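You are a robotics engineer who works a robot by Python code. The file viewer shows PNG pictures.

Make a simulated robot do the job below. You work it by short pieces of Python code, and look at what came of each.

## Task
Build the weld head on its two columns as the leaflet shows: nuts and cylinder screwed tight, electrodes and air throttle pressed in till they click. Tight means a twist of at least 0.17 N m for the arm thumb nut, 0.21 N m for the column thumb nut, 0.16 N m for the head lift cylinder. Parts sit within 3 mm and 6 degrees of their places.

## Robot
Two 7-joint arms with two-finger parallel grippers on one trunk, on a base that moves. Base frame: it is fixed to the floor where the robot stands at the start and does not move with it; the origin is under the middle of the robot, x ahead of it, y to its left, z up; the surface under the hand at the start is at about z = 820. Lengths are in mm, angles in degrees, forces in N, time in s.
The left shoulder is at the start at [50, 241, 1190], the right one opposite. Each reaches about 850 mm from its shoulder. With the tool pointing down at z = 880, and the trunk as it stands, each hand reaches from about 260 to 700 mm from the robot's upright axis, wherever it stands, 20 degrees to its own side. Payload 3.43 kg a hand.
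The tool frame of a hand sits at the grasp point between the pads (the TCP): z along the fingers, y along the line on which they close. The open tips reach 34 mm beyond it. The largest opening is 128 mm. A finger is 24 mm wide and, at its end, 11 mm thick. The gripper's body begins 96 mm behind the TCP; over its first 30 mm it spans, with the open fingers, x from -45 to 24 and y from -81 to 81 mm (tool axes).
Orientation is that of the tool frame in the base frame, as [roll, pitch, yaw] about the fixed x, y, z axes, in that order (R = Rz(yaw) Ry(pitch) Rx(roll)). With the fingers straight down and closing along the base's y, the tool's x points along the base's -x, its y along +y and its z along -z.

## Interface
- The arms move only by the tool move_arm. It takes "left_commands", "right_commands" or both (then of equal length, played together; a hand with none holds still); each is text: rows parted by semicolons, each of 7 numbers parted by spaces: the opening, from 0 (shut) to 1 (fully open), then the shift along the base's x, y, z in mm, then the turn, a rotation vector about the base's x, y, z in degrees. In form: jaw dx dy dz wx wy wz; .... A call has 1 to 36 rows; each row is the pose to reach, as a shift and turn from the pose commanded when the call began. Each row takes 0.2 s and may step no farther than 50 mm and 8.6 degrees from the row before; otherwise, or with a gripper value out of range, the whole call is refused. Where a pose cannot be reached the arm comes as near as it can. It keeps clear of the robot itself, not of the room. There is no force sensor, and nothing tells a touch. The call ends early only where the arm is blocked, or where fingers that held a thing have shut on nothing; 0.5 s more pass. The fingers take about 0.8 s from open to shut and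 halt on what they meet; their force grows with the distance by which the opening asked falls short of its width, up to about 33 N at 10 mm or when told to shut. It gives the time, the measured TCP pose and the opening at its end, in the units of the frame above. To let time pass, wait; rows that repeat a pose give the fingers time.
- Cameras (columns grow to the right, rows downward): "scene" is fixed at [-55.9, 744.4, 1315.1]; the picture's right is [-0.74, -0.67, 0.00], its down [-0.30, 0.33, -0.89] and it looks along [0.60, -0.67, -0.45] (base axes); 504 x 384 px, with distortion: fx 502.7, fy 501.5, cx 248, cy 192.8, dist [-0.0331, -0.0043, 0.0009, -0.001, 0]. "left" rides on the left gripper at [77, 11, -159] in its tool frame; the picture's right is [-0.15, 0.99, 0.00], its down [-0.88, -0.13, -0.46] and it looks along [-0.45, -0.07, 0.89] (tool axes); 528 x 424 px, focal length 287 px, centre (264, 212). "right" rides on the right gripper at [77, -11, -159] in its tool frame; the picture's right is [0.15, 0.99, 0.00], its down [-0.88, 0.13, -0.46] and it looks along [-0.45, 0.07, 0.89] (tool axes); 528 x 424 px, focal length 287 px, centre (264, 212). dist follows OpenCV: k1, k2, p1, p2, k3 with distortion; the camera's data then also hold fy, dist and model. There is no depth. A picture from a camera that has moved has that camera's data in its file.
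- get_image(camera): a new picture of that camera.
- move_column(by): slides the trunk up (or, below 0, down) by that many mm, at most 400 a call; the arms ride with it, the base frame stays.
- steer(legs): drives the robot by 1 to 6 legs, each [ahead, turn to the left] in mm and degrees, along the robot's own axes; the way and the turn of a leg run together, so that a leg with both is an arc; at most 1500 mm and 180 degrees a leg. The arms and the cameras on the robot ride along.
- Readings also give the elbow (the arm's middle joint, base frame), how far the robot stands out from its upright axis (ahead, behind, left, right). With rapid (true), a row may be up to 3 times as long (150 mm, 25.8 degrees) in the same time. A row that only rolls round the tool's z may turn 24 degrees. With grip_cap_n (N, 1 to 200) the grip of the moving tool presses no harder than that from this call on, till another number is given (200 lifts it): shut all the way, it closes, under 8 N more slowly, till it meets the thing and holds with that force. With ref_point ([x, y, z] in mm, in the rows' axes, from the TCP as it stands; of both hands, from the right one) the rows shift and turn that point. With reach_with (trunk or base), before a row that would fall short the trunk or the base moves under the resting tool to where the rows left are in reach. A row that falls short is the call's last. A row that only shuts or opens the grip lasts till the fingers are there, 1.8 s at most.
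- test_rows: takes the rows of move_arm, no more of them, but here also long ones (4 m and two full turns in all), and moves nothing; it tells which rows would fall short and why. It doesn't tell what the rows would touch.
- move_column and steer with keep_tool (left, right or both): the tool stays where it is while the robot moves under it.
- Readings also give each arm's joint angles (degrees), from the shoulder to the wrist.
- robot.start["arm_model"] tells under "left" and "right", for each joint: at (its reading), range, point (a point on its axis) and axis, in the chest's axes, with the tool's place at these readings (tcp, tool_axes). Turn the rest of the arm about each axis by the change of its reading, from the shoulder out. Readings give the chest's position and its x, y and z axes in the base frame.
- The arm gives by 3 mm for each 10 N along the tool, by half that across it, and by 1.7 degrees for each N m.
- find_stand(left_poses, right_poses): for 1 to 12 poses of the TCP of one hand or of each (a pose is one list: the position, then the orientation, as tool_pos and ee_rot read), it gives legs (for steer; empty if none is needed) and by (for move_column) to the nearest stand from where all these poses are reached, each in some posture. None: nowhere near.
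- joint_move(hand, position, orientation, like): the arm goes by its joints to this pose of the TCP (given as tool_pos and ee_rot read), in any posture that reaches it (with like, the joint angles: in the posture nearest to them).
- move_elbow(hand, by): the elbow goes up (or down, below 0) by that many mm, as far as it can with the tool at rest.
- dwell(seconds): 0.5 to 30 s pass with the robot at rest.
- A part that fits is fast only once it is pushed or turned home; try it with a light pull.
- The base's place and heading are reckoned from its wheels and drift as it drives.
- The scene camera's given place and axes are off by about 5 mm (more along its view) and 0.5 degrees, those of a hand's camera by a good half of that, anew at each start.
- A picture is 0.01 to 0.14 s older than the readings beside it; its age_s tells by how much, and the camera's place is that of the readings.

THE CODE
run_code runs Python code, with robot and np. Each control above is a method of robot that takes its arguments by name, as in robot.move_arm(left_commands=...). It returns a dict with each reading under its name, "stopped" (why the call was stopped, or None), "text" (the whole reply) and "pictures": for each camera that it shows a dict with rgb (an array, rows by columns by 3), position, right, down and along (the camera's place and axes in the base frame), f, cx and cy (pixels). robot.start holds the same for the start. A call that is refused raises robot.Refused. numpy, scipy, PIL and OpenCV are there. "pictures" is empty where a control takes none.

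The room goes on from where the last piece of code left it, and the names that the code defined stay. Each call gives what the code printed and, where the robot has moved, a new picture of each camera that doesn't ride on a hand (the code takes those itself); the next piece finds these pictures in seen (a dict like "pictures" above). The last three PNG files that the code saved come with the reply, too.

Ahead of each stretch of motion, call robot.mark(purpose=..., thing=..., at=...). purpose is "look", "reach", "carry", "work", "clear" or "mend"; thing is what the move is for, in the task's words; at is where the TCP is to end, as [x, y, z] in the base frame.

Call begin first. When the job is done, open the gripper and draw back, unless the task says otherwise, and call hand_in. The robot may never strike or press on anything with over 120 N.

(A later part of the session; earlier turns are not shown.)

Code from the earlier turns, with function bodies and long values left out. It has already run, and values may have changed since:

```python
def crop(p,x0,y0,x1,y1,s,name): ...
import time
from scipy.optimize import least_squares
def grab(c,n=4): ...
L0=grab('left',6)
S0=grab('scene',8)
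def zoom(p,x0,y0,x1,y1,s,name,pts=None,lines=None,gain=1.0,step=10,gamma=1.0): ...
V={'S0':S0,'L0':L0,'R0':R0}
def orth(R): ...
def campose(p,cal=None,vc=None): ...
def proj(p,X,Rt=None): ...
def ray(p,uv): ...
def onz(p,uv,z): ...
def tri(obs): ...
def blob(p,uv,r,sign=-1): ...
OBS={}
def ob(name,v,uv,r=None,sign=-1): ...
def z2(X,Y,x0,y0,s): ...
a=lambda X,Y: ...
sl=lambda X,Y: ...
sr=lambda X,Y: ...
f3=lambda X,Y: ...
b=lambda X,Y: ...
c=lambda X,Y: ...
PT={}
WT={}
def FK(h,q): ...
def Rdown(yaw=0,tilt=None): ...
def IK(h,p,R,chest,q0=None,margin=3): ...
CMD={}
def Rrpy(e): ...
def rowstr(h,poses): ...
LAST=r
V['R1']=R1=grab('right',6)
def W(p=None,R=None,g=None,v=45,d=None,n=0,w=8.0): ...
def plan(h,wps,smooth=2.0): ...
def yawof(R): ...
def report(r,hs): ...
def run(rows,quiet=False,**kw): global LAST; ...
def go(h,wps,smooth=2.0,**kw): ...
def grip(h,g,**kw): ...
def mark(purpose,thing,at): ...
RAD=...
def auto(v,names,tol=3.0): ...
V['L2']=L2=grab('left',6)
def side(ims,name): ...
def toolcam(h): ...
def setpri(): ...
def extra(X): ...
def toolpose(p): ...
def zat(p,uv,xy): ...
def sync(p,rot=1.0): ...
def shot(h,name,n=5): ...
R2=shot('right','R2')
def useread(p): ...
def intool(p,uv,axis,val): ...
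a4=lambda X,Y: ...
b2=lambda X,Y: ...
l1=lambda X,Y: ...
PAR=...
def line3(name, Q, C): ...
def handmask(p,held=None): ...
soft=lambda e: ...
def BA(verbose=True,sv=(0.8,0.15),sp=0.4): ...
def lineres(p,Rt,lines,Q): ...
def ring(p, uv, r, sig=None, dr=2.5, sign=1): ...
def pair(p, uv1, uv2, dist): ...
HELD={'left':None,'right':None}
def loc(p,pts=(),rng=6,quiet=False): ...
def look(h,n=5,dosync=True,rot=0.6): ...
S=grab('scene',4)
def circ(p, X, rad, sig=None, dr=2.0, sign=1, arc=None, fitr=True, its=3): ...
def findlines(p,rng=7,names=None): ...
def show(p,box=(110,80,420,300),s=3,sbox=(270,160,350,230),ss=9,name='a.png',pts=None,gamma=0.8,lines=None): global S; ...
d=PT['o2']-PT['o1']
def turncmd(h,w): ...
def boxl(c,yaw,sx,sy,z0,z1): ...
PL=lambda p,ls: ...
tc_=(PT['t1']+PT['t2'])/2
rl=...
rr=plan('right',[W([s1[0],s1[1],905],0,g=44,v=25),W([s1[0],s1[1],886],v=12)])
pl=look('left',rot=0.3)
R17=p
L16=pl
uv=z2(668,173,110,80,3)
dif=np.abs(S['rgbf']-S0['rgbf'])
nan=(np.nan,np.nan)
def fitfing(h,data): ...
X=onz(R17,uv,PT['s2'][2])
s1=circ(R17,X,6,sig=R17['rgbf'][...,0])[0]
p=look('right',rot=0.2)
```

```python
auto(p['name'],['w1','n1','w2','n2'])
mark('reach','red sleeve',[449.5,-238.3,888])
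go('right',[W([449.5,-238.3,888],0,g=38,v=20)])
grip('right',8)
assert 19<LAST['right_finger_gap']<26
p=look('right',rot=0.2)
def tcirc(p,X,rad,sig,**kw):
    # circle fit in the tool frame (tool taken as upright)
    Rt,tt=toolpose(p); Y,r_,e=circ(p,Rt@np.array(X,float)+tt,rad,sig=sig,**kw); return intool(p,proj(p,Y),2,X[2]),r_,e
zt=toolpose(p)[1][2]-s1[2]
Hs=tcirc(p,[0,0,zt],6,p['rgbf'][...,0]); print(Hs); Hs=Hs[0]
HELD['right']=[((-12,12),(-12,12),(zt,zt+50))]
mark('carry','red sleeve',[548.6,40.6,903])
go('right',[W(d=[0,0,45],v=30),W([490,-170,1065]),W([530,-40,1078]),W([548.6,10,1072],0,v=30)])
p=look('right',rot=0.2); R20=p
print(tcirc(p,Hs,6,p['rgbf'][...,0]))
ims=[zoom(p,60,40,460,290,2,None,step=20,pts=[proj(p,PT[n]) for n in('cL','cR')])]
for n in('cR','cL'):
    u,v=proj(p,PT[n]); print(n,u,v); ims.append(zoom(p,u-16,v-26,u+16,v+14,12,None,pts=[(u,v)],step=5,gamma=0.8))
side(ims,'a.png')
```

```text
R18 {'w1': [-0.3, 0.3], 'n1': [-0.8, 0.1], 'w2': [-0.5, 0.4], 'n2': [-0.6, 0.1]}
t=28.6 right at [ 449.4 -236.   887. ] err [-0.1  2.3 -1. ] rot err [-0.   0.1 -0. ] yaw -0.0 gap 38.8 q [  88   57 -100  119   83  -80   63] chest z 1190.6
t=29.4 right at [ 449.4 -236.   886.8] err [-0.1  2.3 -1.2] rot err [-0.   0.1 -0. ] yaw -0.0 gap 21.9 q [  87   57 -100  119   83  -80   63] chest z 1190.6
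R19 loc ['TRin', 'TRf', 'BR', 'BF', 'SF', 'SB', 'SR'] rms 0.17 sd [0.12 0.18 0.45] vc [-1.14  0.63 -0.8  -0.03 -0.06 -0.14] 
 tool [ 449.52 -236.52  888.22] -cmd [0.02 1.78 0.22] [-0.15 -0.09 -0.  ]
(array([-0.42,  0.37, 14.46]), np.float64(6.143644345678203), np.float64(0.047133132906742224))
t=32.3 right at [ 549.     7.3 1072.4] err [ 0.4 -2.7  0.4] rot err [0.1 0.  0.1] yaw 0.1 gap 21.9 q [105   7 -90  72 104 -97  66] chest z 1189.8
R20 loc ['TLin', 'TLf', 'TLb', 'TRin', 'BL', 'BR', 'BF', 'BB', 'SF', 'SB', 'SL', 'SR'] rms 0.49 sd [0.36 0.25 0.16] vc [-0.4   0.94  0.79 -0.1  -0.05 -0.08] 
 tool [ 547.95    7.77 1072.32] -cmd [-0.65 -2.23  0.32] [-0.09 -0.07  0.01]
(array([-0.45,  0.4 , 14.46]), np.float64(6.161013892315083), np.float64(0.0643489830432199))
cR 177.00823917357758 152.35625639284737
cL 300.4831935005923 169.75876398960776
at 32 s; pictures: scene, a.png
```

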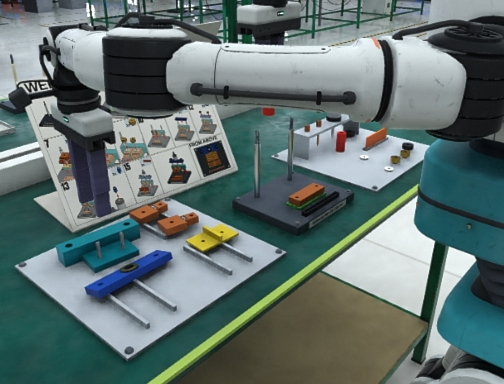

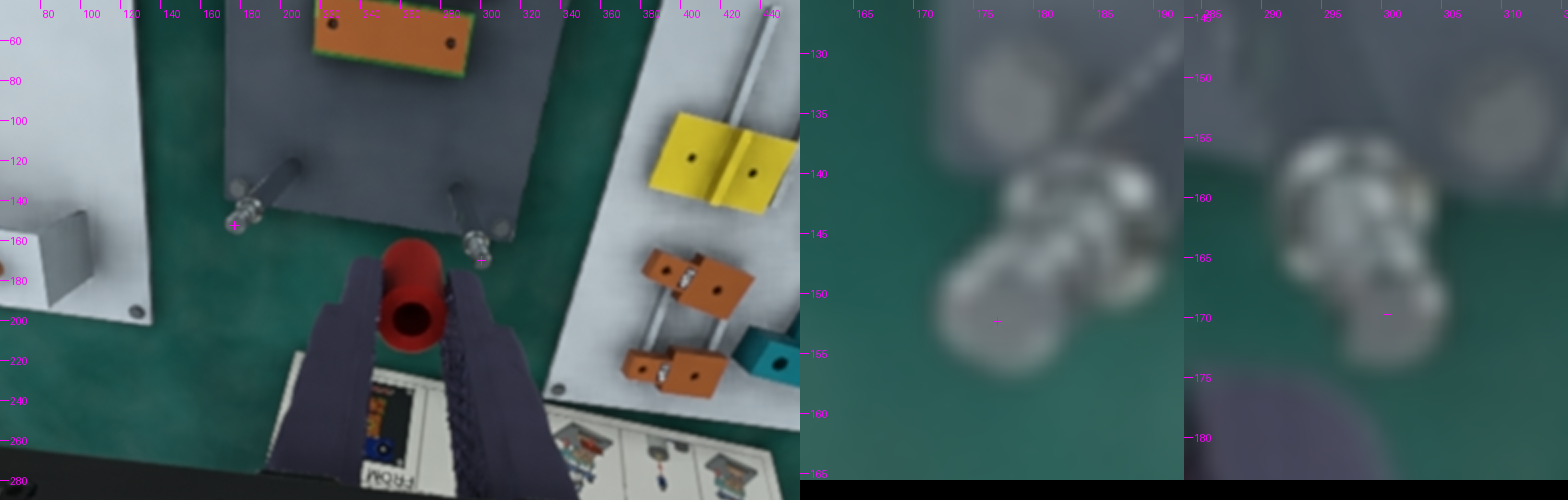

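```python
chroma=lambda p:p['rgbf'][...,1]-p['rgbf'][...,0]*1.0
for n,arc in(('cR',(-130,70)),('cL',(-80,110))):
    X,r_,e=circ(p,PT[n],4,sig=-p['rgbf'][...,0],arc=arc); print(n,X,r_,e); OBS[n]['R20']=proj(p,circ(p,PT[n],4.0,sig=-p['rgbf'][...,0],arc=arc,fitr=False)[0]); WT[(n,'R20')]=1; print(onz(p,OBS[n]['R20'],PT[n][2]))
for q in (V['R19'],p):
    print('bottom',tcirc(q,[0,0,zt+50],11.5,q['rgbf'][...,1],arc=(110,250),fitr=False))
auto('R20',['y1','y2','a1','a2','a1e','a2e','t1'])
PT['h1']=np.array([463.2,-48.6,858.7]); PT['h2']=np.array([463.2,19.4,858.7]); RAD.update(h1=3.4,h2=3.4)
print('shoulder',zat(S0,sr(191,411),PT['cL']),zat(S0,sr(428,311),PT['cR']))
cL=onz(p,OBS['cL']['R20'],PT['cL'][2])
tgt=cL-Rdown(0)@(Hs+[0,0,50])+[0,0,4]; print(tgt)
go('right',[W(tgt+[0,0,12],0,v=25),W(tgt,v=10)])
p=look('right',rot=0); Rt,tt=toolpose(p); print('bottom',Rt@(Hs+[0,0,50])+tt)
show(p,box=(160,80,370,260),s=3,sbox=(230,95,310,165),ss=8)
```

```text
cR [548.25 -69.27 983.23] 4.340168763594322 0.11269901669224879
[548.56 -69.56 983.23]
cL [548.91  41.05 983.23] 3.6630263508354766 0.16087534315065524
[548.54  40.85 983.23]
bottom (array([ 0.01,  0.53, 64.46]), np.float64(11.50008350358914), np.float64(0.06536322115971382))
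bottom (array([-0.49,  0.28, 64.46]), np.float64(11.49993161391904), np.float64(0.08861545394812087))
R20 {'y1': [-0.2, 0.0], 'y2': [-0.1, 0.0], 'a1': [-0.2, 0.3], 'a2': [-0.4, -0.1], 'a1e': [-0.2, 0.0], 'a2e': [-0.1, -0.0], 't1': [-0.2, 0.2]}
shoulder [548.55  40.59 955.91] [548.84 -69.4  956.22]
[ 548.12   40.48 1051.69]
t=33.7 right at [ 548.8   42.4 1053. ] err [0.68 1.92 1.31] rot err [0.1 0.  0.1] yaw 0.1 gap 21.9 q [103   1 -90  67 102 -95  67] chest z 1189.8
R21 loc ['TLin', 'TLout', 'TLf', 'TLb', 'TRin', 'BL', 'BR', 'BF', 'BB', 'SF', 'SB'] rms 0.51 sd [0.33 0.2  0.14] vc [ 0.1  -0.14 -0.97  0.05 -0.13 -0.11] 
 tool [ 547.93   41.57 1051.83] -cmd [-0.19  1.09  0.15] [-0.03 -0.08  0.07]
bottom [548.44  41.9  987.38]
at 34 s; pictures: scene, a.png
```

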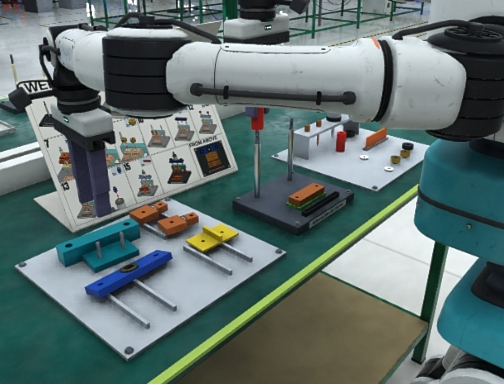

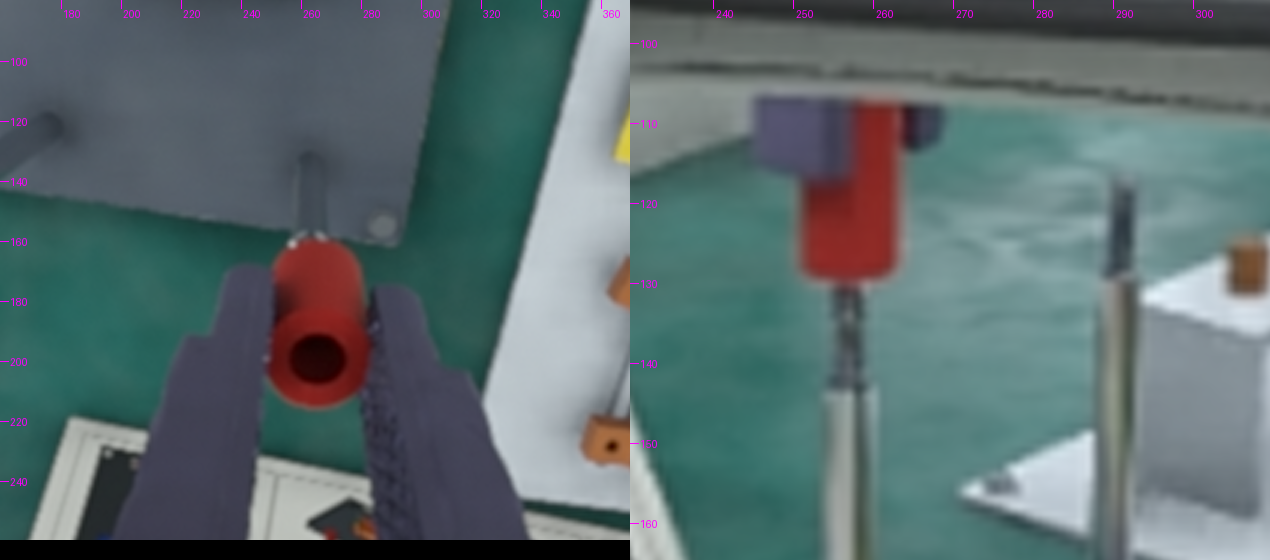

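```python
go('right',[W([548.15,40.45,1048],n=1),W([548.15,40.45,1026],v=15),W([548.15,40.45,1015.5],v=6)],smooth=1.5)
p=look('right',rot=0,dosync=False); Rt,tt=toolpose(p); print('bottom',Rt@(Hs+[0,0,50])+tt,tcirc(p,Hs,6,p['rgbf'][...,0]))
```

```text
t=35.2 right at [ 548.6   40.9 1016.3] err [0.45 0.45 0.8 ] rot err [ 0.1 -0.  -0. ] yaw -0.0 gap 21.9 q [100   2 -93  70 101 -91  68] chest z 1189.7
R22 loc ['TLin', 'TLf', 'TLb', 'TRin', 'BL', 'BR', 'BB', 'SB'] rms 0.21 sd [0.29 0.18 0.13] vc [ 0.84  0.34 -1.52  0.01 -0.07 -0.04] 
 tool [ 549.42   39.39 1015.83] -cmd [ 1.27 -1.06  0.33] [ 0.04 -0.1   0.1 ]
bottom [549.96  39.8  951.38] (array([-0.46,  0.41, 14.46]), np.float64(6.144603970418834), np.float64(0.08223747269598979))
at 35 s; pictures: scene
```

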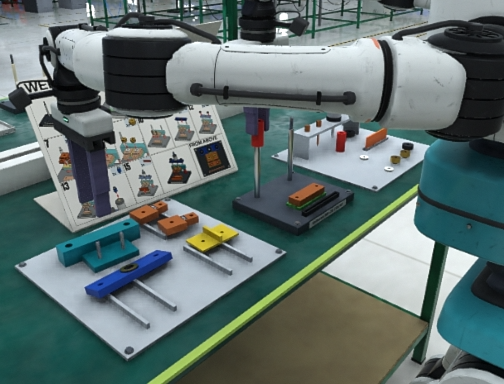

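```python
go('right',[W([548.0,40.6,915],v=30),W([548.0,40.6,903.3],v=8)])
p=look('right',rot=0,dosync=False); Rt,tt=toolpose(p); print('bottom',Rt@(Hs+[0,0,50])+tt)
show(p,box=(60,40,460,290),s=2,sbox=(220,130,320,220),ss=6)
for v in ['L4','L10','L12','L14','R20','R21','R22','R23']:
    q=V[v]; print(v,{n:lineres(q,campose(q),{n:x},PAR).round(1).tolist() for n,x in q['lines'].items()})
```

```text
t=36.8 right at [549.5  40.7 904.6] err [1.5 0.1 1.3] rot err [-0.  0. -0.] yaw -0.0 gap 21.8 q [  90    1 -100   70   93  -81   69] chest z 1190.6
R23 loc ['BL', 'BR', 'BB'] rms 0.08 sd [0.25 0.22 0.23] vc [-0.26 -0.07 -0.78  0.02  0.02  0.02] 
 tool [548.94  40.3  904.39] -cmd [ 0.94 -0.3   1.09] [-0.18  0.02  0.02]
bottom [549.34  40.47 839.93]
L4 {'TLin': [0.1], 'TLf': [0.2, 0.2, 0.2], 'TRin': [0.1], 'TRf': [0.3, 0.2, 0.2], 'BL': [0.0, -0.0, 0.0], 'BR': [-0.2, -0.0, 0.1], 'BF': [-0.3, -0.3, -0.1, -0.4], 'BB': [-0.0, -0.0, -0.0, 0.0], 'SF': [0.7], 'SB': [2.5, 0.4], 'SL': [-0.1]}
L10 {'TLf': [-0.3], 'TRf': [-0.4], 'BL': [0.2, -0.0, -0.1], 'BR': [0.0, 0.0], 'BF': [0.0, 0.1, 0.0], 'SF': [0.0, -0.0, 0.0, -0.0], 'SB': [-0.3, 0.1, -0.3], 'SR': [0.1]}
L12 {'BL': [0.0, -0.2, -0.1], 'BR': [-0.2, -0.0], 'BF': [0.1, 0.1, 0.0], 'SF': [0.0, -0.0, -0.0, -0.0], 'SB': [0.1, 0.3, -0.3], 'SL': [0.3], 'SR': [0.2]}
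L14 {'TLf': [-0.3], 'TRf': [-0.5], 'BL': [0.1, 0.0, -0.1], 'BR': [-0.0, 0.1], 'BF': [-0.0, 0.1, 0.0, -0.0], 'SF': [-0.0, -0.0, -0.0, -0.1], 'SB': [-0.3, -0.3, -0.3], 'SL': [0.2], 'SR': [0.2]}
R20 {'TLin': [-0.1, -0.1, 0.0, 0.1], 'TLf': [0.2, 0.1, 0.0, -0.0], 'TLb': [-0.0, -0.0, -0.0, 0.1], 'TRin': [0.2, 0.0, 0.0, -0.0], 'BL': [0.0, 0.1, 0.0, 0.1], 'BR': [0.2, 0.2, 0.1, 0.1], 'BF': [-0.0, -0.1], 'BB': [-0.2, -0.2, 0.1], 'SF': [-0.7, -0.7, -1.0], 'SB': [-1.2, -1.1], 'SL': [-1.0], 'SR': [-1.6]}
R21 {'TLin': [0.1, 0.1, 0.0, 0.1], 'TLout': [-0.0], 'TLf': [0.1, 0.0, 0.1, 0.1], 'TLb': [-0.0, -0.1, -0.0, 0.0], 'TRin': [0.1, -0.0, 0.1, 0.0], 'BL': [0.1, 0.0, 0.1, 0.2], 'BR': [0.0, 0.0, 0.1, 0.2], 'BF': [-0.3], 'BB': [0.0, -0.1, 0.4, 0.3], 'SF': [-1.9, -1.6], 'SB': [-1.0, -0.8, -0.9]}
R22 {'TLin': [0.1, 0.0, 0.0, 0.1], 'TLf': [-0.1, -0.0], 'TLb': [0.1, -0.0, -0.0, 0.0], 'TRin': [0.1, 0.1, 0.1], 'BL': [0.0, -0.1, 0.0, -0.0], 'BR': [-0.0, 0.1, -0.1, 0.2], 'BB': [0.3, 0.2, 0.4], 'SB': [-0.6, -0.6]}
R23 {'BL': [0.1, -0.2, 0.0, 0.1], 'BR': [-0.1, 0.1, -0.0, 0.0], 'BB': [-0.0, -0.0, 0.1]}
at 37 s; pictures: scene, a.png
```

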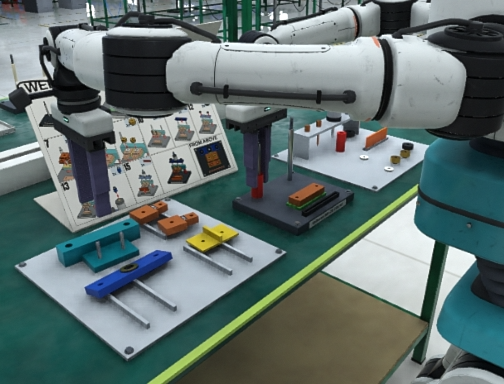

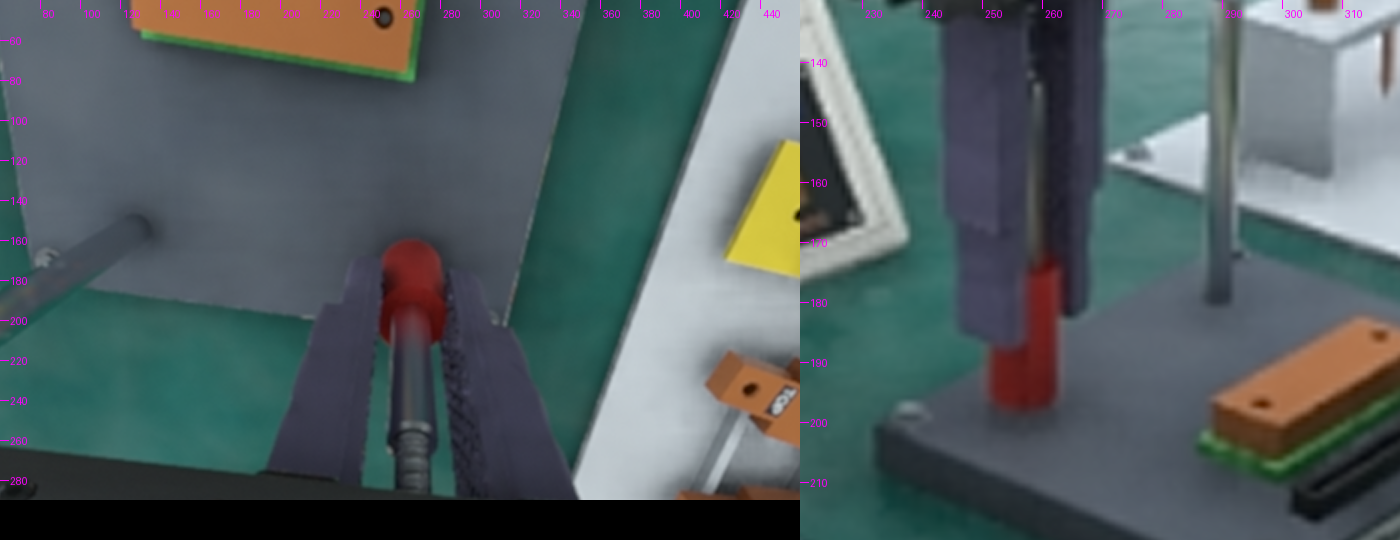

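```python
LN=['TLin','TLout','TLf','TLb','TRin','TRout','TRf','BL','BR','BF','BB']
for q in V.values(): q['lines']={k:x for k,x in q.get('lines',{}).items() if k in LN}
CMD['right']['p']+=[0.7,-0.2,0.5]
mark('clear','red sleeve',[512,40,945])
grip('right',42,quiet=True); HELD['right']=None
s2=PT['s2']
mark('reach','second red sleeve',s2+[0,0,14])
go('right',[W([510,40,935],v=30),W([505,-90,975]),W(s2+[-8,12,95]),W(s2+[0,0,48],v=25)])
p=look('right',rot=0.2); auto(p['name'],['s2'])
t0=time.time(); BA(['R20','R21','R22','R23','cL','cR','s2','t1','t2']); print(time.time()-t0)
for v in ['R21','R22','R23']:
    Rt,tt=toolpose(V[v]); print(v,Rt@(Hs+[0,0,50])+tt)
sync(p,0)
print(circ(p,PT['s2'],6,sig=p['rgbf'][...,0]))
zoom(p,0,0,528,310,3,'a.png',step=20,pts=[proj(p,PT['s2'])])
```

```text
t=40.7 right at [ 578.6 -324.3  921.9] err [ 1.63 -0.85  0.14] rot err [0.1 0.2 0.1] yaw 0.1 gap 41.7 q [  94   52 -102   86   93  -82   33] chest z 1189.0
R24 loc ['TRin', 'TRout', 'BR', 'BB'] rms 0.07 sd [0.3  0.29 0.09] vc [ 0.83 -0.86 -0.53  0.04 -0.03  0.02] 
 tool [ 577.56 -324.9   920.4 ] -cmd [ 0.59 -1.45 -1.36] [0.04 0.1  0.08]
R24 {'s2': [0.6, -0.2]}
scene [ 0.93  0.73  1.47 -0.01  0.01  0.3 ] sd [0.94 0.87 0.98 0.04 0.05 0.04]
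left [-1.85  0.74  5.59  0.15  0.28  0.27] sd [0.32 0.32 0.54 0.07 0.06 0.07]
right [-1.29 -0.43  0.58  0.06  0.15  0.06] sd [0.33 0.33 0.55 0.05 0.06 0.07]
{'psi': -0.0, 'TLin': 145.79, 'TLout': 484.9, 'TLf': 389.69, 'TLb': 708.59, 'TRin': -175.03, 'TRout': -514.01, 'TRf': 389.77, 'TRb': 689.5, 'zT': 823.52, 'z0': 820.03, 'BL': 85.58, 'BR': -114.58, 'BF': 408.95, 'BB': 579.11, 'zB': 837.44, 'ch': 0.54, 'YS': 341.4, 'SF': 422.34, 'SB': 429.79, 'SL': 43.96, 'SR': -72.93, 'zS': 846.72, 'bTs': 0.28, 'bTl': 0.3, 'bTr': 0.64, 'bBs': 0.12, 'bBl': -0.19, 'bBr': 0.11, 'bSs': -0.0, 'bSl': 0.48, 'bSr': 0.57}
R20 [-0.53  0.81  1.19 -0.08 -0.06  0.02] lines 29 rms 0.09 max 0.18
R21 [ 0.04 -0.2  -0.43  0.04 -0.07 -0.08] lines 30 rms 0.09 max 0.22
R22 [ 0.5   0.3  -0.89 -0.01 -0.03 -0.03] lines 24 rms 0.07 max 0.18
R23 [-0.28 -0.08 -0.09 -0.02  0.07  0.03] lines 11 rms 0.08 max 0.19
t1 [636.04 302.18 854.28] 0.2 | t2 [649.78 411.18 854.29] 0.1 | cL [548.51  40.81 983.55] 0.2 | cR [548.62 -69.46 983.55] 0.2 | s2 [ 576.84 -322.92  874.11] 0.1 | 
4.005127429962158
R21 [548.31  41.82 987.92]
R22 [549.57  39.75 952.01]
R23 [549.27  40.42 840.62]
sync right dp [0.03 0.04 0.32] dw [0.04 0.1  0.1 ]
(array([ 576.92, -322.85,  874.11]), np.float64(5.958829384899526), np.float64(0.04376231677105227))
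at 41 s; pictures: scene, a.png
```

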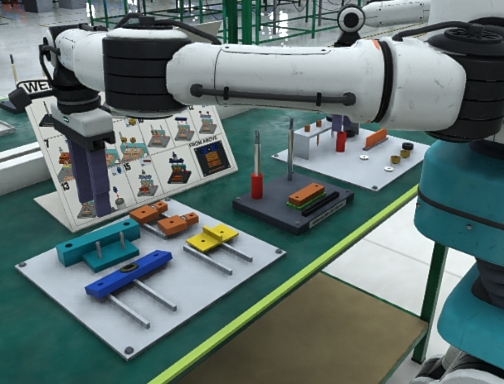

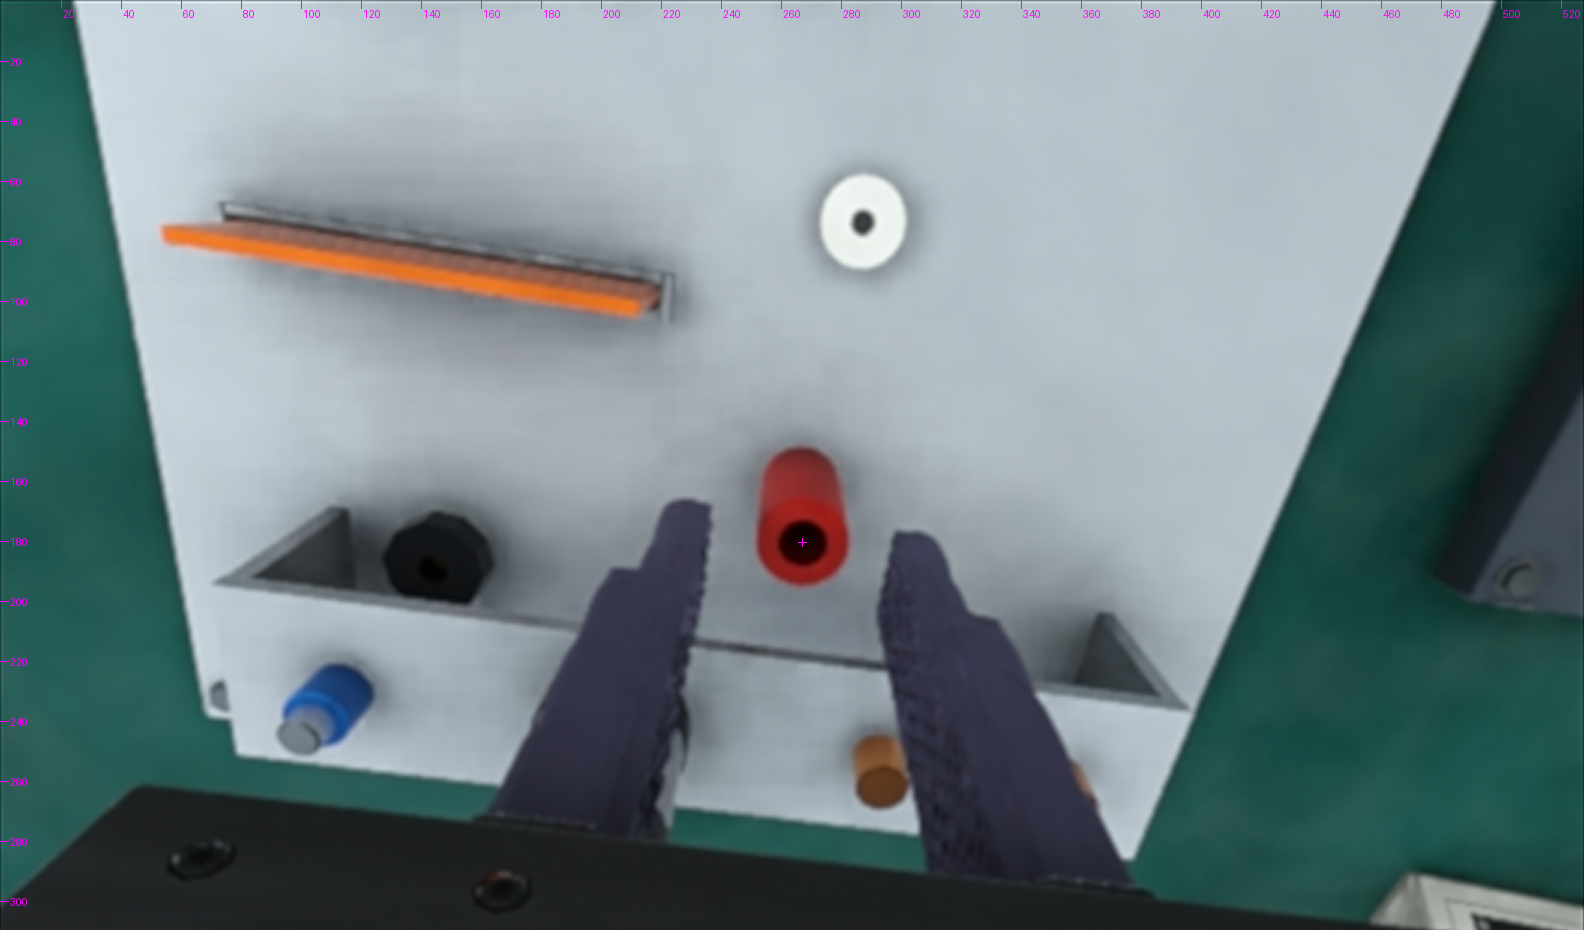

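```python
R24=p; s2=PT['s2']
ob('k2','R24',f3(432,568),6); ob('w2','R24',f3(863,222),7); ob('e2','R24',f3(880,787)); WT[('e2','R24')]=1
go('right',[W(s2+[0,0,14],0,g=38,v=20)],quiet=True)
grip('right',8)
assert 19<LAST['right_finger_gap']<26
p=look('right',rot=0.2)
zt=toolpose(p)[1][2]-s2[2]
Hs=tcirc(p,[0,0,zt],6,p['rgbf'][...,0]); print(Hs); Hs=Hs[0]
HELD['right']=[((-12,12),(-12,12),(zt,zt+50))]
cR=PT['cR']; tgt=cR-Rdown(0)@(Hs+[0,0,50])+[0,0,5]
mark('carry','second red sleeve',[tgt[0],tgt[1],903])
go('right',[W(d=[-3,0,70],v=35),W([560,-200,1065]),W(tgt+[0,-8,28]),W(tgt,0,v=15)])
p=look('right',rot=0.2); Rt,tt=toolpose(p); print('bottom',Rt@(Hs+[0,0,50])+tt,tcirc(p,Hs,6,p['rgbf'][...,0]),tcirc(p,[0,0,zt+50],11.5,p['rgbf'][...,1],arc=(110,250),fitr=False))
```

```text
t=42.5 right at [ 577.1 -321.9  889.3] err [0.26 1.02 1.19] rot err [0.1 0.2 0.1] yaw 0.1 gap 22.8 q [  90   51 -102   85   91  -78   34] chest z 1189.0
R25 loc ['TRin', 'TRout', 'BR'] rms 0.13 sd [0.8  0.29 0.09] vc [-0.   -0.86  0.68 -0.04 -0.01  0.1 ] 
 tool [ 577.51 -322.49  889.26] -cmd [0.67 0.43 1.15] [-0.01  0.23  0.23]
(array([ 0.39,  0.39, 15.15]), np.float64(6.112054504621595), np.float64(0.04488107347105589))
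t=45.4 right at [ 549.   -68.5 1051.1] err [-0.01  1.35 -2.6 ] rot err [0.1 0.2 0.1] yaw 0.1 gap 22.8 q [105  20 -94  84 104 -93  64] chest z 1190.4
R26 loc ['TLin', 'TLf', 'TLb', 'TRin', 'BL', 'BR', 'BF', 'BB'] rms 0.11 sd [0.32 0.26 0.22] vc [-1.14  0.08  0.38 -0.11  0.02 -0.05] 
 tool [ 548.76  -68.34 1051.06] -cmd [-0.25  1.51 -2.64] [-0.04  0.12  0.09]
bottom [548.24 -68.   985.91] (array([ 0.41,  0.4 , 15.15]), np.float64(6.102650857491296), np.float64(0.04800577600096514)) (array([ 0.35,  0.58, 65.15]), np.float64(11.49980750869665), np.float64(0.28475665050350063))
at 45 s; pictures: scene
```

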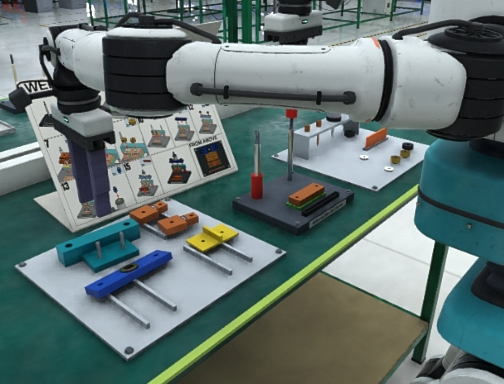

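```python
x,y=548.9,-69.7
go('right',[W([x,y,1049],n=1),W([x,y,1027],v=15),W([x,y,1016],v=6)],smooth=1.5)
p=look('right',rot=0,dosync=False); Rt,tt=toolpose(p); bt=Rt@(Hs+[0,0,50])+tt; print('bottom',bt)
assert tt[2]-1016<2.5
d=np.clip((cR-bt)[:2],-1,1)*0.6
go('right',[W([x+d[0],y+d[1],916],v=30),W([x+d[0],y+d[1],903.8],v=8)])
p=look('right',rot=0,dosync=False); Rt,tt=toolpose(p); print('bottom',Rt@(Hs+[0,0,50])+tt)
pl=look('left',rot=0); print([circ(pl,PT[n],6,sig=pl['rgbf'][...,1]) for n in('t1','t2')])
for q in [(690,221),(806,202),(867,691),(777,702)]: print(onz(L16,f3(*q),PT['t1'][2]))
print('stud',tri({'L16':f3(614,443),'S0':sl(438,259),'L0':a(1060,972)}),'shelf',tri({'L16':f3(553,360),'S0':sl(422,391)}))
```

```text
t=46.8 right at [ 547.   -70.6 1022.6] err [-1.9 -0.9  6.6] rot err [-0.09 -0.32 -0.02] yaw -0.0 gap 22.8 q [102  21 -95  86 101 -90  65] chest z 1190.3
R27 loc ['TLin', 'TLf', 'TLb', 'TRin', 'BL', 'BR', 'BF', 'BB'] rms 0.13 sd [0.29 0.24 0.21] vc [-0.94  1.13 -0.52 -0.11  0.02 -0.09] 
 tool [ 546.77  -69.34 1023.61] -cmd [-2.13  0.36  7.61] [-0.26 -0.34  0.01]
bottom [546.73 -69.25 958.45]
Traceback (most recent call last):
  File "code36", line 5, in <module>
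    assert tt[2]-1016<2.5
           ^^^^^^^^^^^^^^
AssertionError
at 47 s; pictures: scene
```

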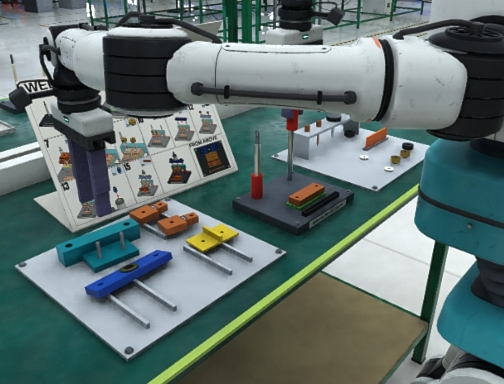

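```python
print(tcirc(p,Hs,6,p['rgbf'][...,0]))
mark('mend','second red sleeve',[549.5,-69.7,1025])
go('right',[W([x+0.6,y,1025],v=8)],smooth=1)
p=look('right',rot=0); Rt,tt=toolpose(p); bt=Rt@(Hs+[0,0,50])+tt; print('bottom',bt,tcirc(p,Hs,6,p['rgbf'][...,0]),tcirc(p,[0,0,zt+50],11.5,p['rgbf'][...,1]-p['rgbf'][...,0],arc=(110,250),fitr=False))
show(p,box=(220,115,310,225),s=5,sbox=(270,100,310,150),ss=11,pts=[cR*[1,1,0]+[0,0,z] for z in(838.5,880,920,958,983)])
```

```text
(array([ 0.41,  0.44, 15.15]), np.float64(6.134343587247457), np.float64(0.043901867498330666))
t=47.9 right at [ 547.   -68.9 1026.9] err [-2.5  0.8  1.9] rot err [ 0.11  0.18 -0.02] yaw -0.0 gap 22.8 q [103  20 -94  85 102 -91  64] chest z 1189.7
R28 loc ['TLin', 'TLf', 'TLb', 'TRin', 'BL', 'BR', 'BF', 'BB'] rms 0.13 sd [0.29 0.25 0.2 ] vc [-1.1   0.54 -0.18 -0.06 -0.02 -0.09] 
 tool [ 547.51  -68.9  1027.28] -cmd [-1.99  0.8   2.28] [-0.11  0.05  0.05]
bottom [547.04 -68.65 962.13] (array([ 0.41,  0.43, 15.15]), np.float64(6.120337832184839), np.float64(0.05513720573830734)) (array([ 1.04,  0.65, 65.15]), np.float64(11.500326720723024), np.float64(0.24149067247976969))
at 48 s; pictures: scene, a.png
```

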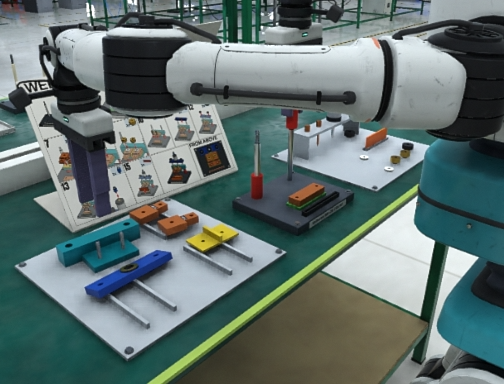

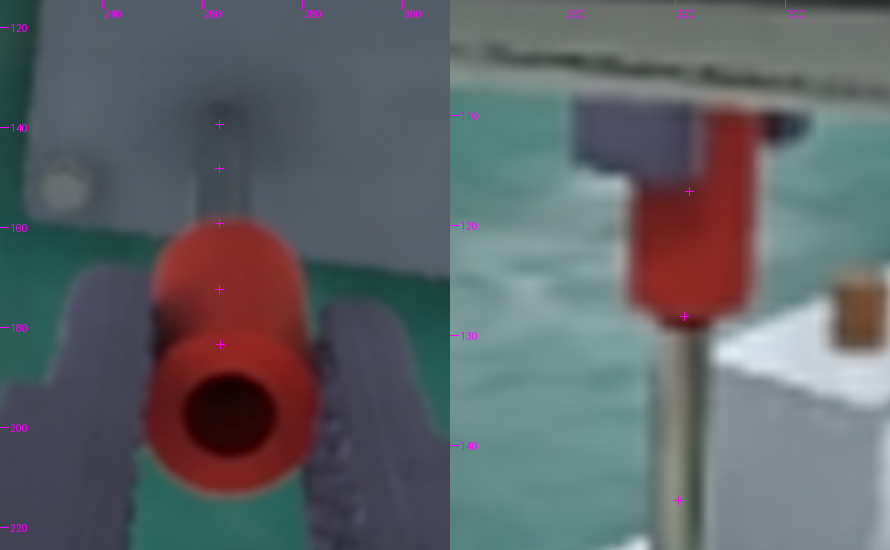

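```python
def servo(h,pt,goal,tol=0.4,its=3,R=None):
    # bring the tool-frame point pt to goal, measuring after each small move
    for i in range(its):
        p=[q for q in V.values() if q['cam']==h][-1]; Rt,tt=toolpose(p); e=np.array(goal)-(Rt@pt+tt)
        if np.linalg.norm(e[:2])<tol and abs(e[2])<2: break
        go(h,[W(d=e,R=R,n=1,v=10)],smooth=1,quiet=True); p=look(h,rot=0)
        Rt,tt=toolpose(p); print('  point',Rt@pt+tt,'off',Rt@pt+tt-goal)
    return p
p=servo('right',Hs+[0,0,50],[cR[0],cR[1],959.6],0.5,2)
c0=CMD['right']['p'].copy()
go('right',[W(d=[0,0,-6],v=4)],smooth=1)
p=look('right',rot=0,dosync=False); Rt,tt=toolpose(p); bt=Rt@(Hs+[0,0,50])+tt; print('bottom',bt)
```

```text
R29 loc ['TLin', 'TLf', 'TLb', 'TRin', 'BL', 'BR', 'BF', 'BB'] rms 0.12 sd [0.29 0.24 0.21] vc [-2.11 -0.57 -0.32 -0.1   0.05 -0.07] 
 tool [ 550.57  -70.42 1024.34] -cmd [ 1.48 -0.7  -0.41] [-0.1   0.14  0.03]
  point [550.   -70.15 959.19] off [ 1.38 -0.69 -0.41]
R30 loc ['TLin', 'TLf', 'TLb', 'TRin', 'BL', 'BR', 'BF', 'BB'] rms 0.14 sd [0.28 0.24 0.21] vc [-1.37  1.09 -0.65 -0.03  0.01 -0.05] 
 tool [ 548.37  -70.87 1025.12] -cmd [-0.83 -1.14  0.37] [-0.1   0.08  0.11]
  point [547.86 -70.6  959.97] off [-0.76 -1.14  0.37]
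t=50.3 right at [ 549.4  -69.7 1019.6] err [1.03 1.17 0.48] rot err [ 0.01  0.08 -0.02] yaw 0.0 gap 22.8 q [102  21 -95  86 101 -90  64] chest z 1189.7
R31 loc ['TLin', 'TLf', 'TLb', 'TRin', 'BL', 'BR', 'BF', 'BB'] rms 0.16 sd [0.28 0.24 0.21] vc [-0.18  1.32  0.   -0.05 -0.   -0.1 ] 
 tool [ 548.64  -69.68 1019.41] -cmd [0.28 1.19 0.29] [-0.12  0.03  0.06]
bottom [548.19 -69.44 954.26]
at 50 s; pictures: scene
```

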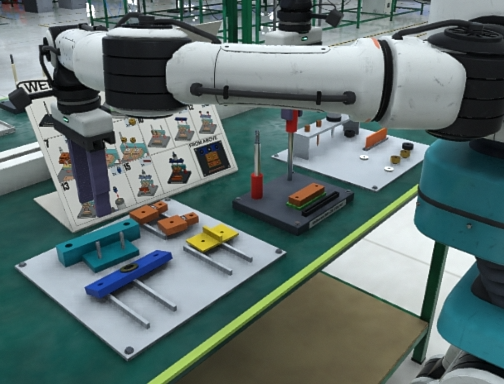

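```python
def lcheck():
    q=grab('left',3); q['cmd']=dict(CMD['left']); q['gap']=55.5; Rt,tt=loc(q,quiet=True); print('left idle',tt,q['position'],blob(q,(271.2,216.5),9),LAST['chest position'],LAST['left_tool_pos'])
print(toolpose(L16)[1],blob(L16,(271.2,216.5),9))
lcheck()
go('right',[W(d=[0.2,0,-102.5],v=30),W(d=[0,0,-12.5],v=8)])
lcheck()
p=look('right',rot=0,dosync=False); Rt,tt=toolpose(p); print('bottom',Rt@(Hs+[0,0,50])+tt)
lcheck()
for q in [(690,221),(806,202),(867,691),(777,702)]: print(onz(L16,f3(*q),PT['t1'][2]))
print('stud',tri({'L16':f3(614,443),'S0':sl(438,259),'L0':a(1060,972)}),'shelf',tri({'L16':f3(553,360),'S0':sl(422,391)}))
```

```text
[643.34 355.59 942.81] [271.34 216.42]
left idle [643.77 355.62 942.08] [ 664.1  430.4 1100.7] [271.35 216.54] [60.7, 0.4, 1189.7] [643.7, 354.8, 942.5]
t=51.9 right at [549.5 -69.8 904.4] err [0.93 1.07 0.28] rot err [ 0.21  0.08 -0.02] yaw -0.0 gap 22.8 q [  92   20 -101   86   92  -79   65] chest z 1189.5
left idle [643.88 355.73 942.05] [ 664.2  430.5 1100.6] [271.26 216.75] [60.9, 0.5, 1189.5] [643.8, 354.9, 942.4]
R32 loc ['TRin', 'BL', 'BR', 'BB'] rms 0.04 sd [0.22 0.18 0.19] vc [-0.75  0.17  0.14 -0.02  0.   -0.04] 
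 tool [549.1  -70.23 905.1 ] -cmd [0.54 0.64 0.98] [0.06 0.09 0.09]
bottom [548.58 -69.79 839.95]
left idle [643.87 355.73 942.05] [ 664.2  430.5 1100.6] [271.26 216.75] [60.9, 0.5, 1189.5] [643.8, 354.9, 942.4]
[637.37 429.74 854.28]
[666.8  425.95 854.28]
[648.51 282.89 854.28]
[619.09 286.98 854.28]
stud [601.88 384.07 868.52] shelf [585.22 405.91 835.11]
at 52 s; pictures: scene
```

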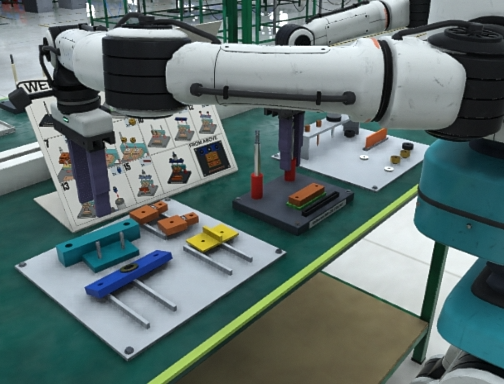

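```python
sync(p,0)
mark('clear','second red sleeve',[510,-70,940])
grip('right',42,quiet=True); HELD['right']=None
tc_=(PT['t1']+PT['t2'])/2; g=np.array([tc_[0],tc_[1],873.])
mark('reach','teal carriage',g)
w1=PT['w1']
rr=plan('right',[W([508,-72,935],v=30),W([450,-230,950]),W([w1[0],w1[1],915],0,g=40,v=30)])
rl=plan('left',[W(g+[0,0,25],-97.2,g=48,v=25),W(g,v=12)])
run({'left':rl,'right':rr})
pr=look('right',rot=0.2); auto(pr['name'],['w1','n1','n2','k1'])
p=look('left',rot=0.2); cs=[circ(p,PT[n],6,sig=p['rgbf'][...,1]) for n in('t1','t2')]; print(cs)
assert all(c_[2]<0.2 and np.linalg.norm(c_[0]-PT[n])<2 for c_,n in zip(cs,('t1','t2')))
grip('left',15)
p=look('left',rot=0.2)
show(p,box=(130,40,400,290),s=3,sbox=(40,190,170,290),ss=6,pts=[PT['t1'],PT['t2']])
```

```text
sync right dp [0.54 0.64 0.98] dw [0.06 0.09 0.09]
t=55.4 left at [645.  356.6 872.9] err [ 2.09 -0.08 -0.1 ] rot err [0.11 0.09 0.  ] yaw -97.2 gap 48.5 q [ 86  41 -98  59  93 -78 -79] chest z 1190.1
t=55.4 right at [ 422.6 -293.8  915.2] err [ 0.28 -0.56  0.2 ] rot err [0.1 0.  0.2] yaw 0.2 gap 41.4 q [  97   70 -106  125   87  -81   55] chest z 1190.1
R33 loc ['TRin', 'TRout', 'TRf', 'BR', 'BF'] rms 0.13 sd [0.14 0.28 0.13] vc [-0.68  0.67 -0.48  0.05  0.01 -0.06] 
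 tool [ 422.48 -294.25  915.15] -cmd [ 0.16 -1.01  0.15] [0.18 0.01 0.12]
R33 {'w1': [-0.1, 0.2], 'n1': [-0.4, 0.1], 'n2': [-0.2, -0.1], 'k1': [0.1, -0.2]}
L34 loc ['TLout', 'TLf', 'TLb'] rms 0.05 sd [0.2  0.21 0.39] vc [ 0.84 -1.02 -0.8  -0.   -0.08 -0.06] 
 tool [644.62 358.37 873.11] -cmd [1.71 1.68 0.11] [-0.07 -0.02  0.14]
[(array([636.37, 302.58, 854.28]), np.float64(6.067528663565539), np.float64(0.0921862683663304)), (array([649.93, 411.41, 854.29]), np.float64(6.116085760028876), np.float64(0.07195418702343216))]
t=56.1 left at [644.6 356.7 872.9] err [-0.02 -1.67 -0.21] rot err [ 0.14  0.19 -0.03] yaw -97.2 gap 29.6 q [ 85  41 -98  59  93 -79 -79] chest z 1190.1
L35 loc ['TLout', 'TLf', 'TLb'] rms 0.05 sd [0.2  0.19 0.39] vc [ 0.86 -1.02 -0.83  0.   -0.09 -0.07] 
 tool [644.24 358.4  873.09] -cmd [-0.38  0.03 -0.01] [-0.04  0.05  0.08]
at 56 s; pictures: scene, a.png
```

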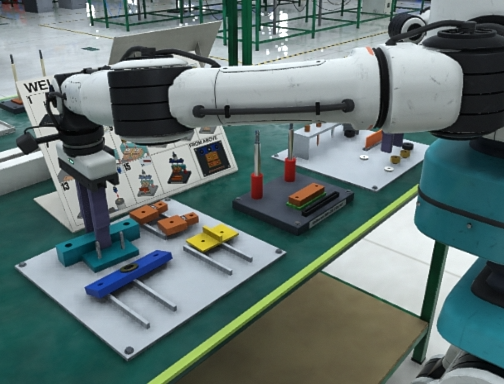

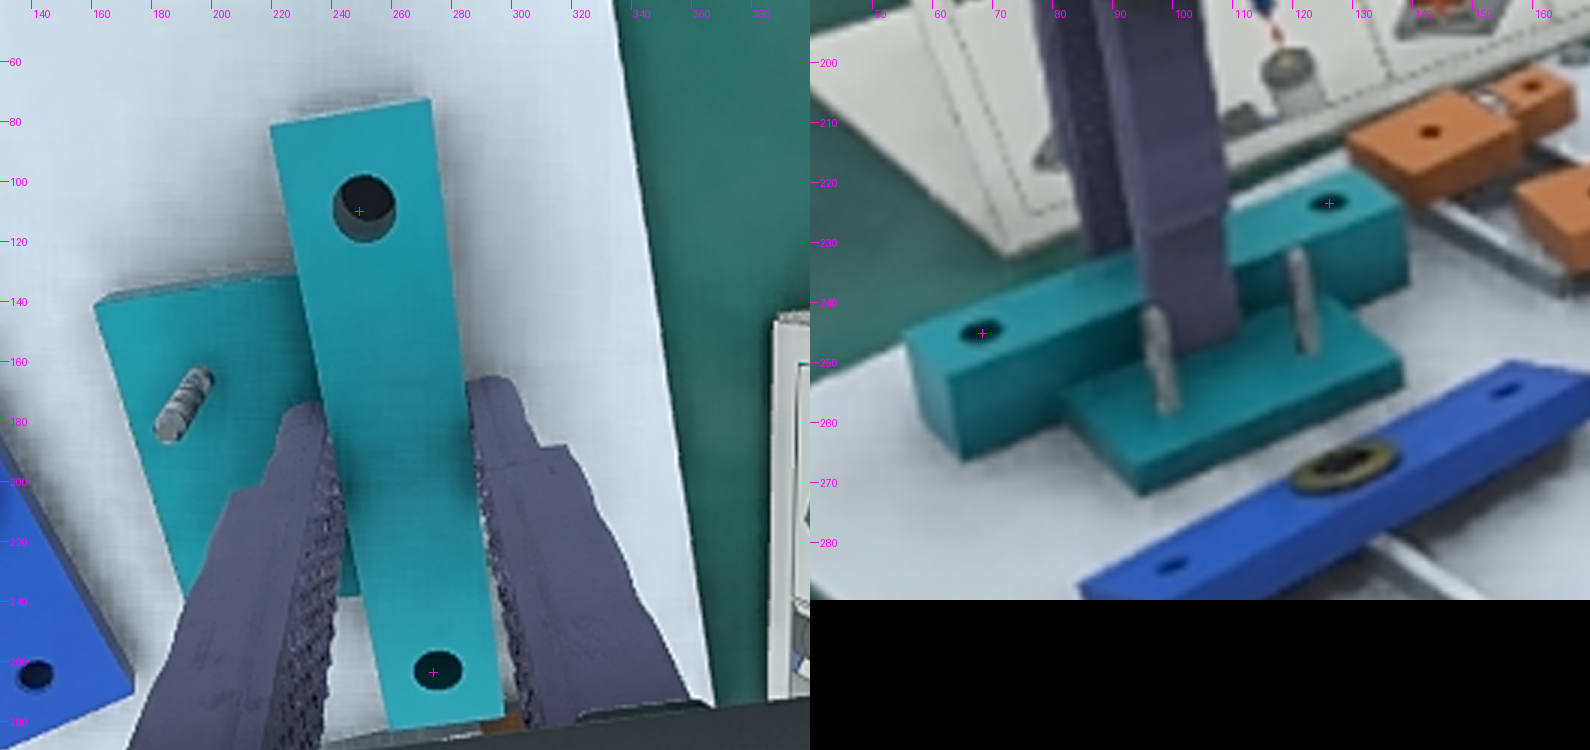

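```python
L35=p; zt=toolpose(p)[1][2]-PT['t1'][2]
Tn=tcirc(p,intool(p,z2(364,208,130,40,3),2,zt),6.1,p['rgbf'][...,1]); Tf=tcirc(p,intool(p,z2(438,670,130,40,3),2,zt),6.1,p['rgbf'][...,1]); print(Tn,Tf); Tn,Tf=Tn[0],Tf[0]
print('stud',intool(p,z2(168,430,130,40,3),2,zt-14.5))
HELD['left']=[((-75,72),(-16,16),(zt,zt+31)),((-45,42),(-65,0),(zt+18,zt+31))]
cm=(PT['cL']+PT['cR'])/2; Tm=(Tn+Tf)/2+[0,0,31]
tgt=cm-Rdown(-90)@Tm+[0,0,7]; print(tgt)
mark('carry','teal carriage',[tgt[0],tgt[1],940])
go('left',[W(d=[0,0,45],v=25),W([600,230,1055],-93),W(tgt+[0,20,25],-90),W(tgt,v=15)])
p=look('left',rot=0.3); Rt,tt=toolpose(p)
print(tcirc(p,Tn,6.1,p['rgbf'][...,1]-p['rgbf'][...,0]),tcirc(p,Tf,6.1,p['rgbf'][...,1]))
print('holes',Rt@(Tn+[0,0,31])+tt,Rt@(Tf+[0,0,31])+tt)
show(p,box=(130,40,400,290),s=3,sbox=(220,90,340,200),ss=6,pts=[PT['cL'],PT['cR']])
```

```text
(array([53.33, -0.1 , 18.81]), np.float64(6.124777171831241), np.float64(0.0697031163799685)) (array([-56.31,  -0.18,  18.81]), np.float64(6.065095885697135), np.float64(0.08064672248248697))
stud [ 20.3  -44.13   4.31]
[ 548.71  -12.84 1040.37]
t=59.8 left at [ 546.9  -13.8 1039.8] err [-1.81 -0.96 -0.57] rot err [ 0.1  0.1 -0.1] yaw -90.1 gap 29.6 q [103   6 -94  74 103 -92 -23] chest z 1190.2
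L36 loc ['TRin', 'BL', 'BF', 'BB'] rms 0.10 sd [0.4  0.37 0.38] vc [ 1.33 -0.56 -0.52 -0.03 -0.11 -0.03] 
 tool [ 547.9   -13.07 1039.23] -cmd [-0.81 -0.24 -1.14] [ 0.1 -0.  -0.2]
(array([53.29, -0.09, 18.81]), np.float64(6.124817611021006), np.float64(0.05822746976617336)) (array([-56.37,  -0.17,  18.81]), np.float64(6.061023186925509), np.float64(0.08646494728187634))
holes [547.99  40.34 989.51] [547.52 -69.29 989.32]
at 60 s; pictures: scene, a.png
```

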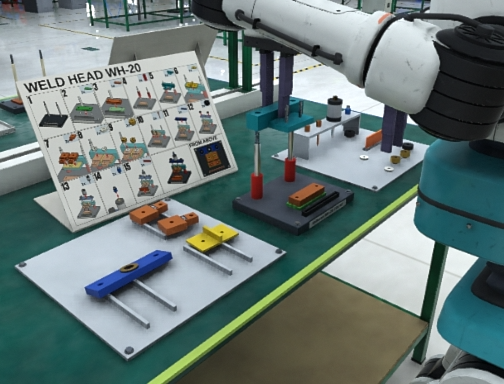

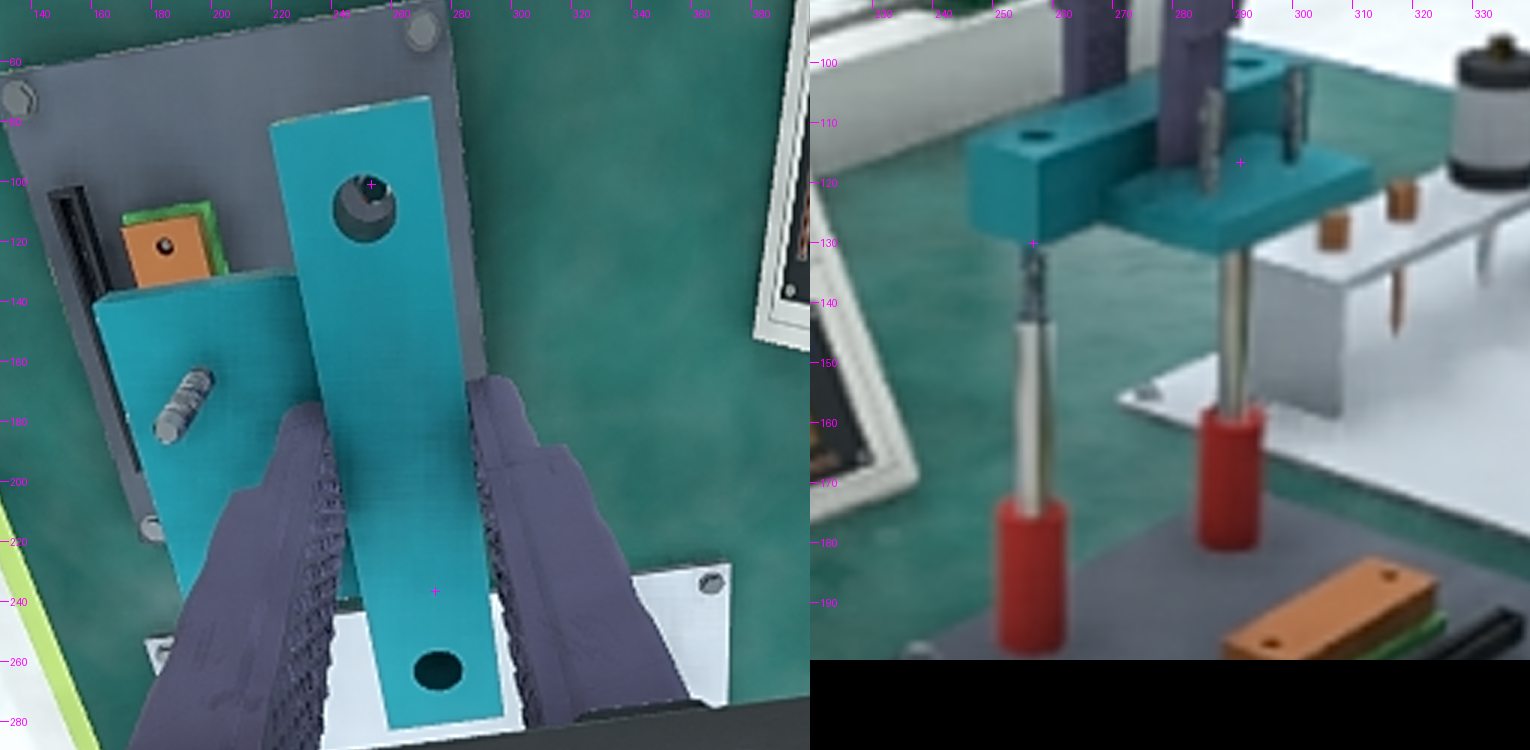

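```python
go('left',[W([548.7,-12.9,1037],-89.9,n=1),W([548.7,-12.9,1012],v=12)],smooth=1.5)
p=look('left',rot=0); Rt,tt=toolpose(p)
print('holes',Rt@(Tn+[0,0,31])+tt,Rt@(Tf+[0,0,31])+tt)
def circl(X,r,n=24): th=np.linspace(0,2*np.pi,n+1); return np.array(X)+r*np.stack([np.cos(th),np.sin(th),0*th],1)
ims=[]
for n in('cL','cR'):
    u,v=proj(p,PT[n]); ims.append(zoom(p,u-14,v-13,u+14,v+15,14,None,lines=[proj(p,circl(PT[n],4))],step=5,gamma=0.6))
side(ims,'a.png')
```

```text
t=61.9 left at [ 546.8  -11.7 1011.6] err [-1.9  1.2 -0.4] rot err [ 0.1 -0.1  0.3] yaw -89.6 gap 29.6 q [101   7 -95  75 101 -90 -22] chest z 1190.2
L37 loc ['TRin', 'BL', 'BR', 'BF', 'BB'] rms 0.07 sd [0.3  0.32 0.27] vc [ 1.24 -0.84  0.5  -0.01 -0.03  0.05] 
 tool [ 547.73  -11.54 1012.05] -cmd [-0.97  1.36  0.05] [ 0.08 -0.17  0.26]
holes [547.46  41.85 962.31] [548.05 -67.78 962.16]
at 62 s; pictures: scene, a.png
```

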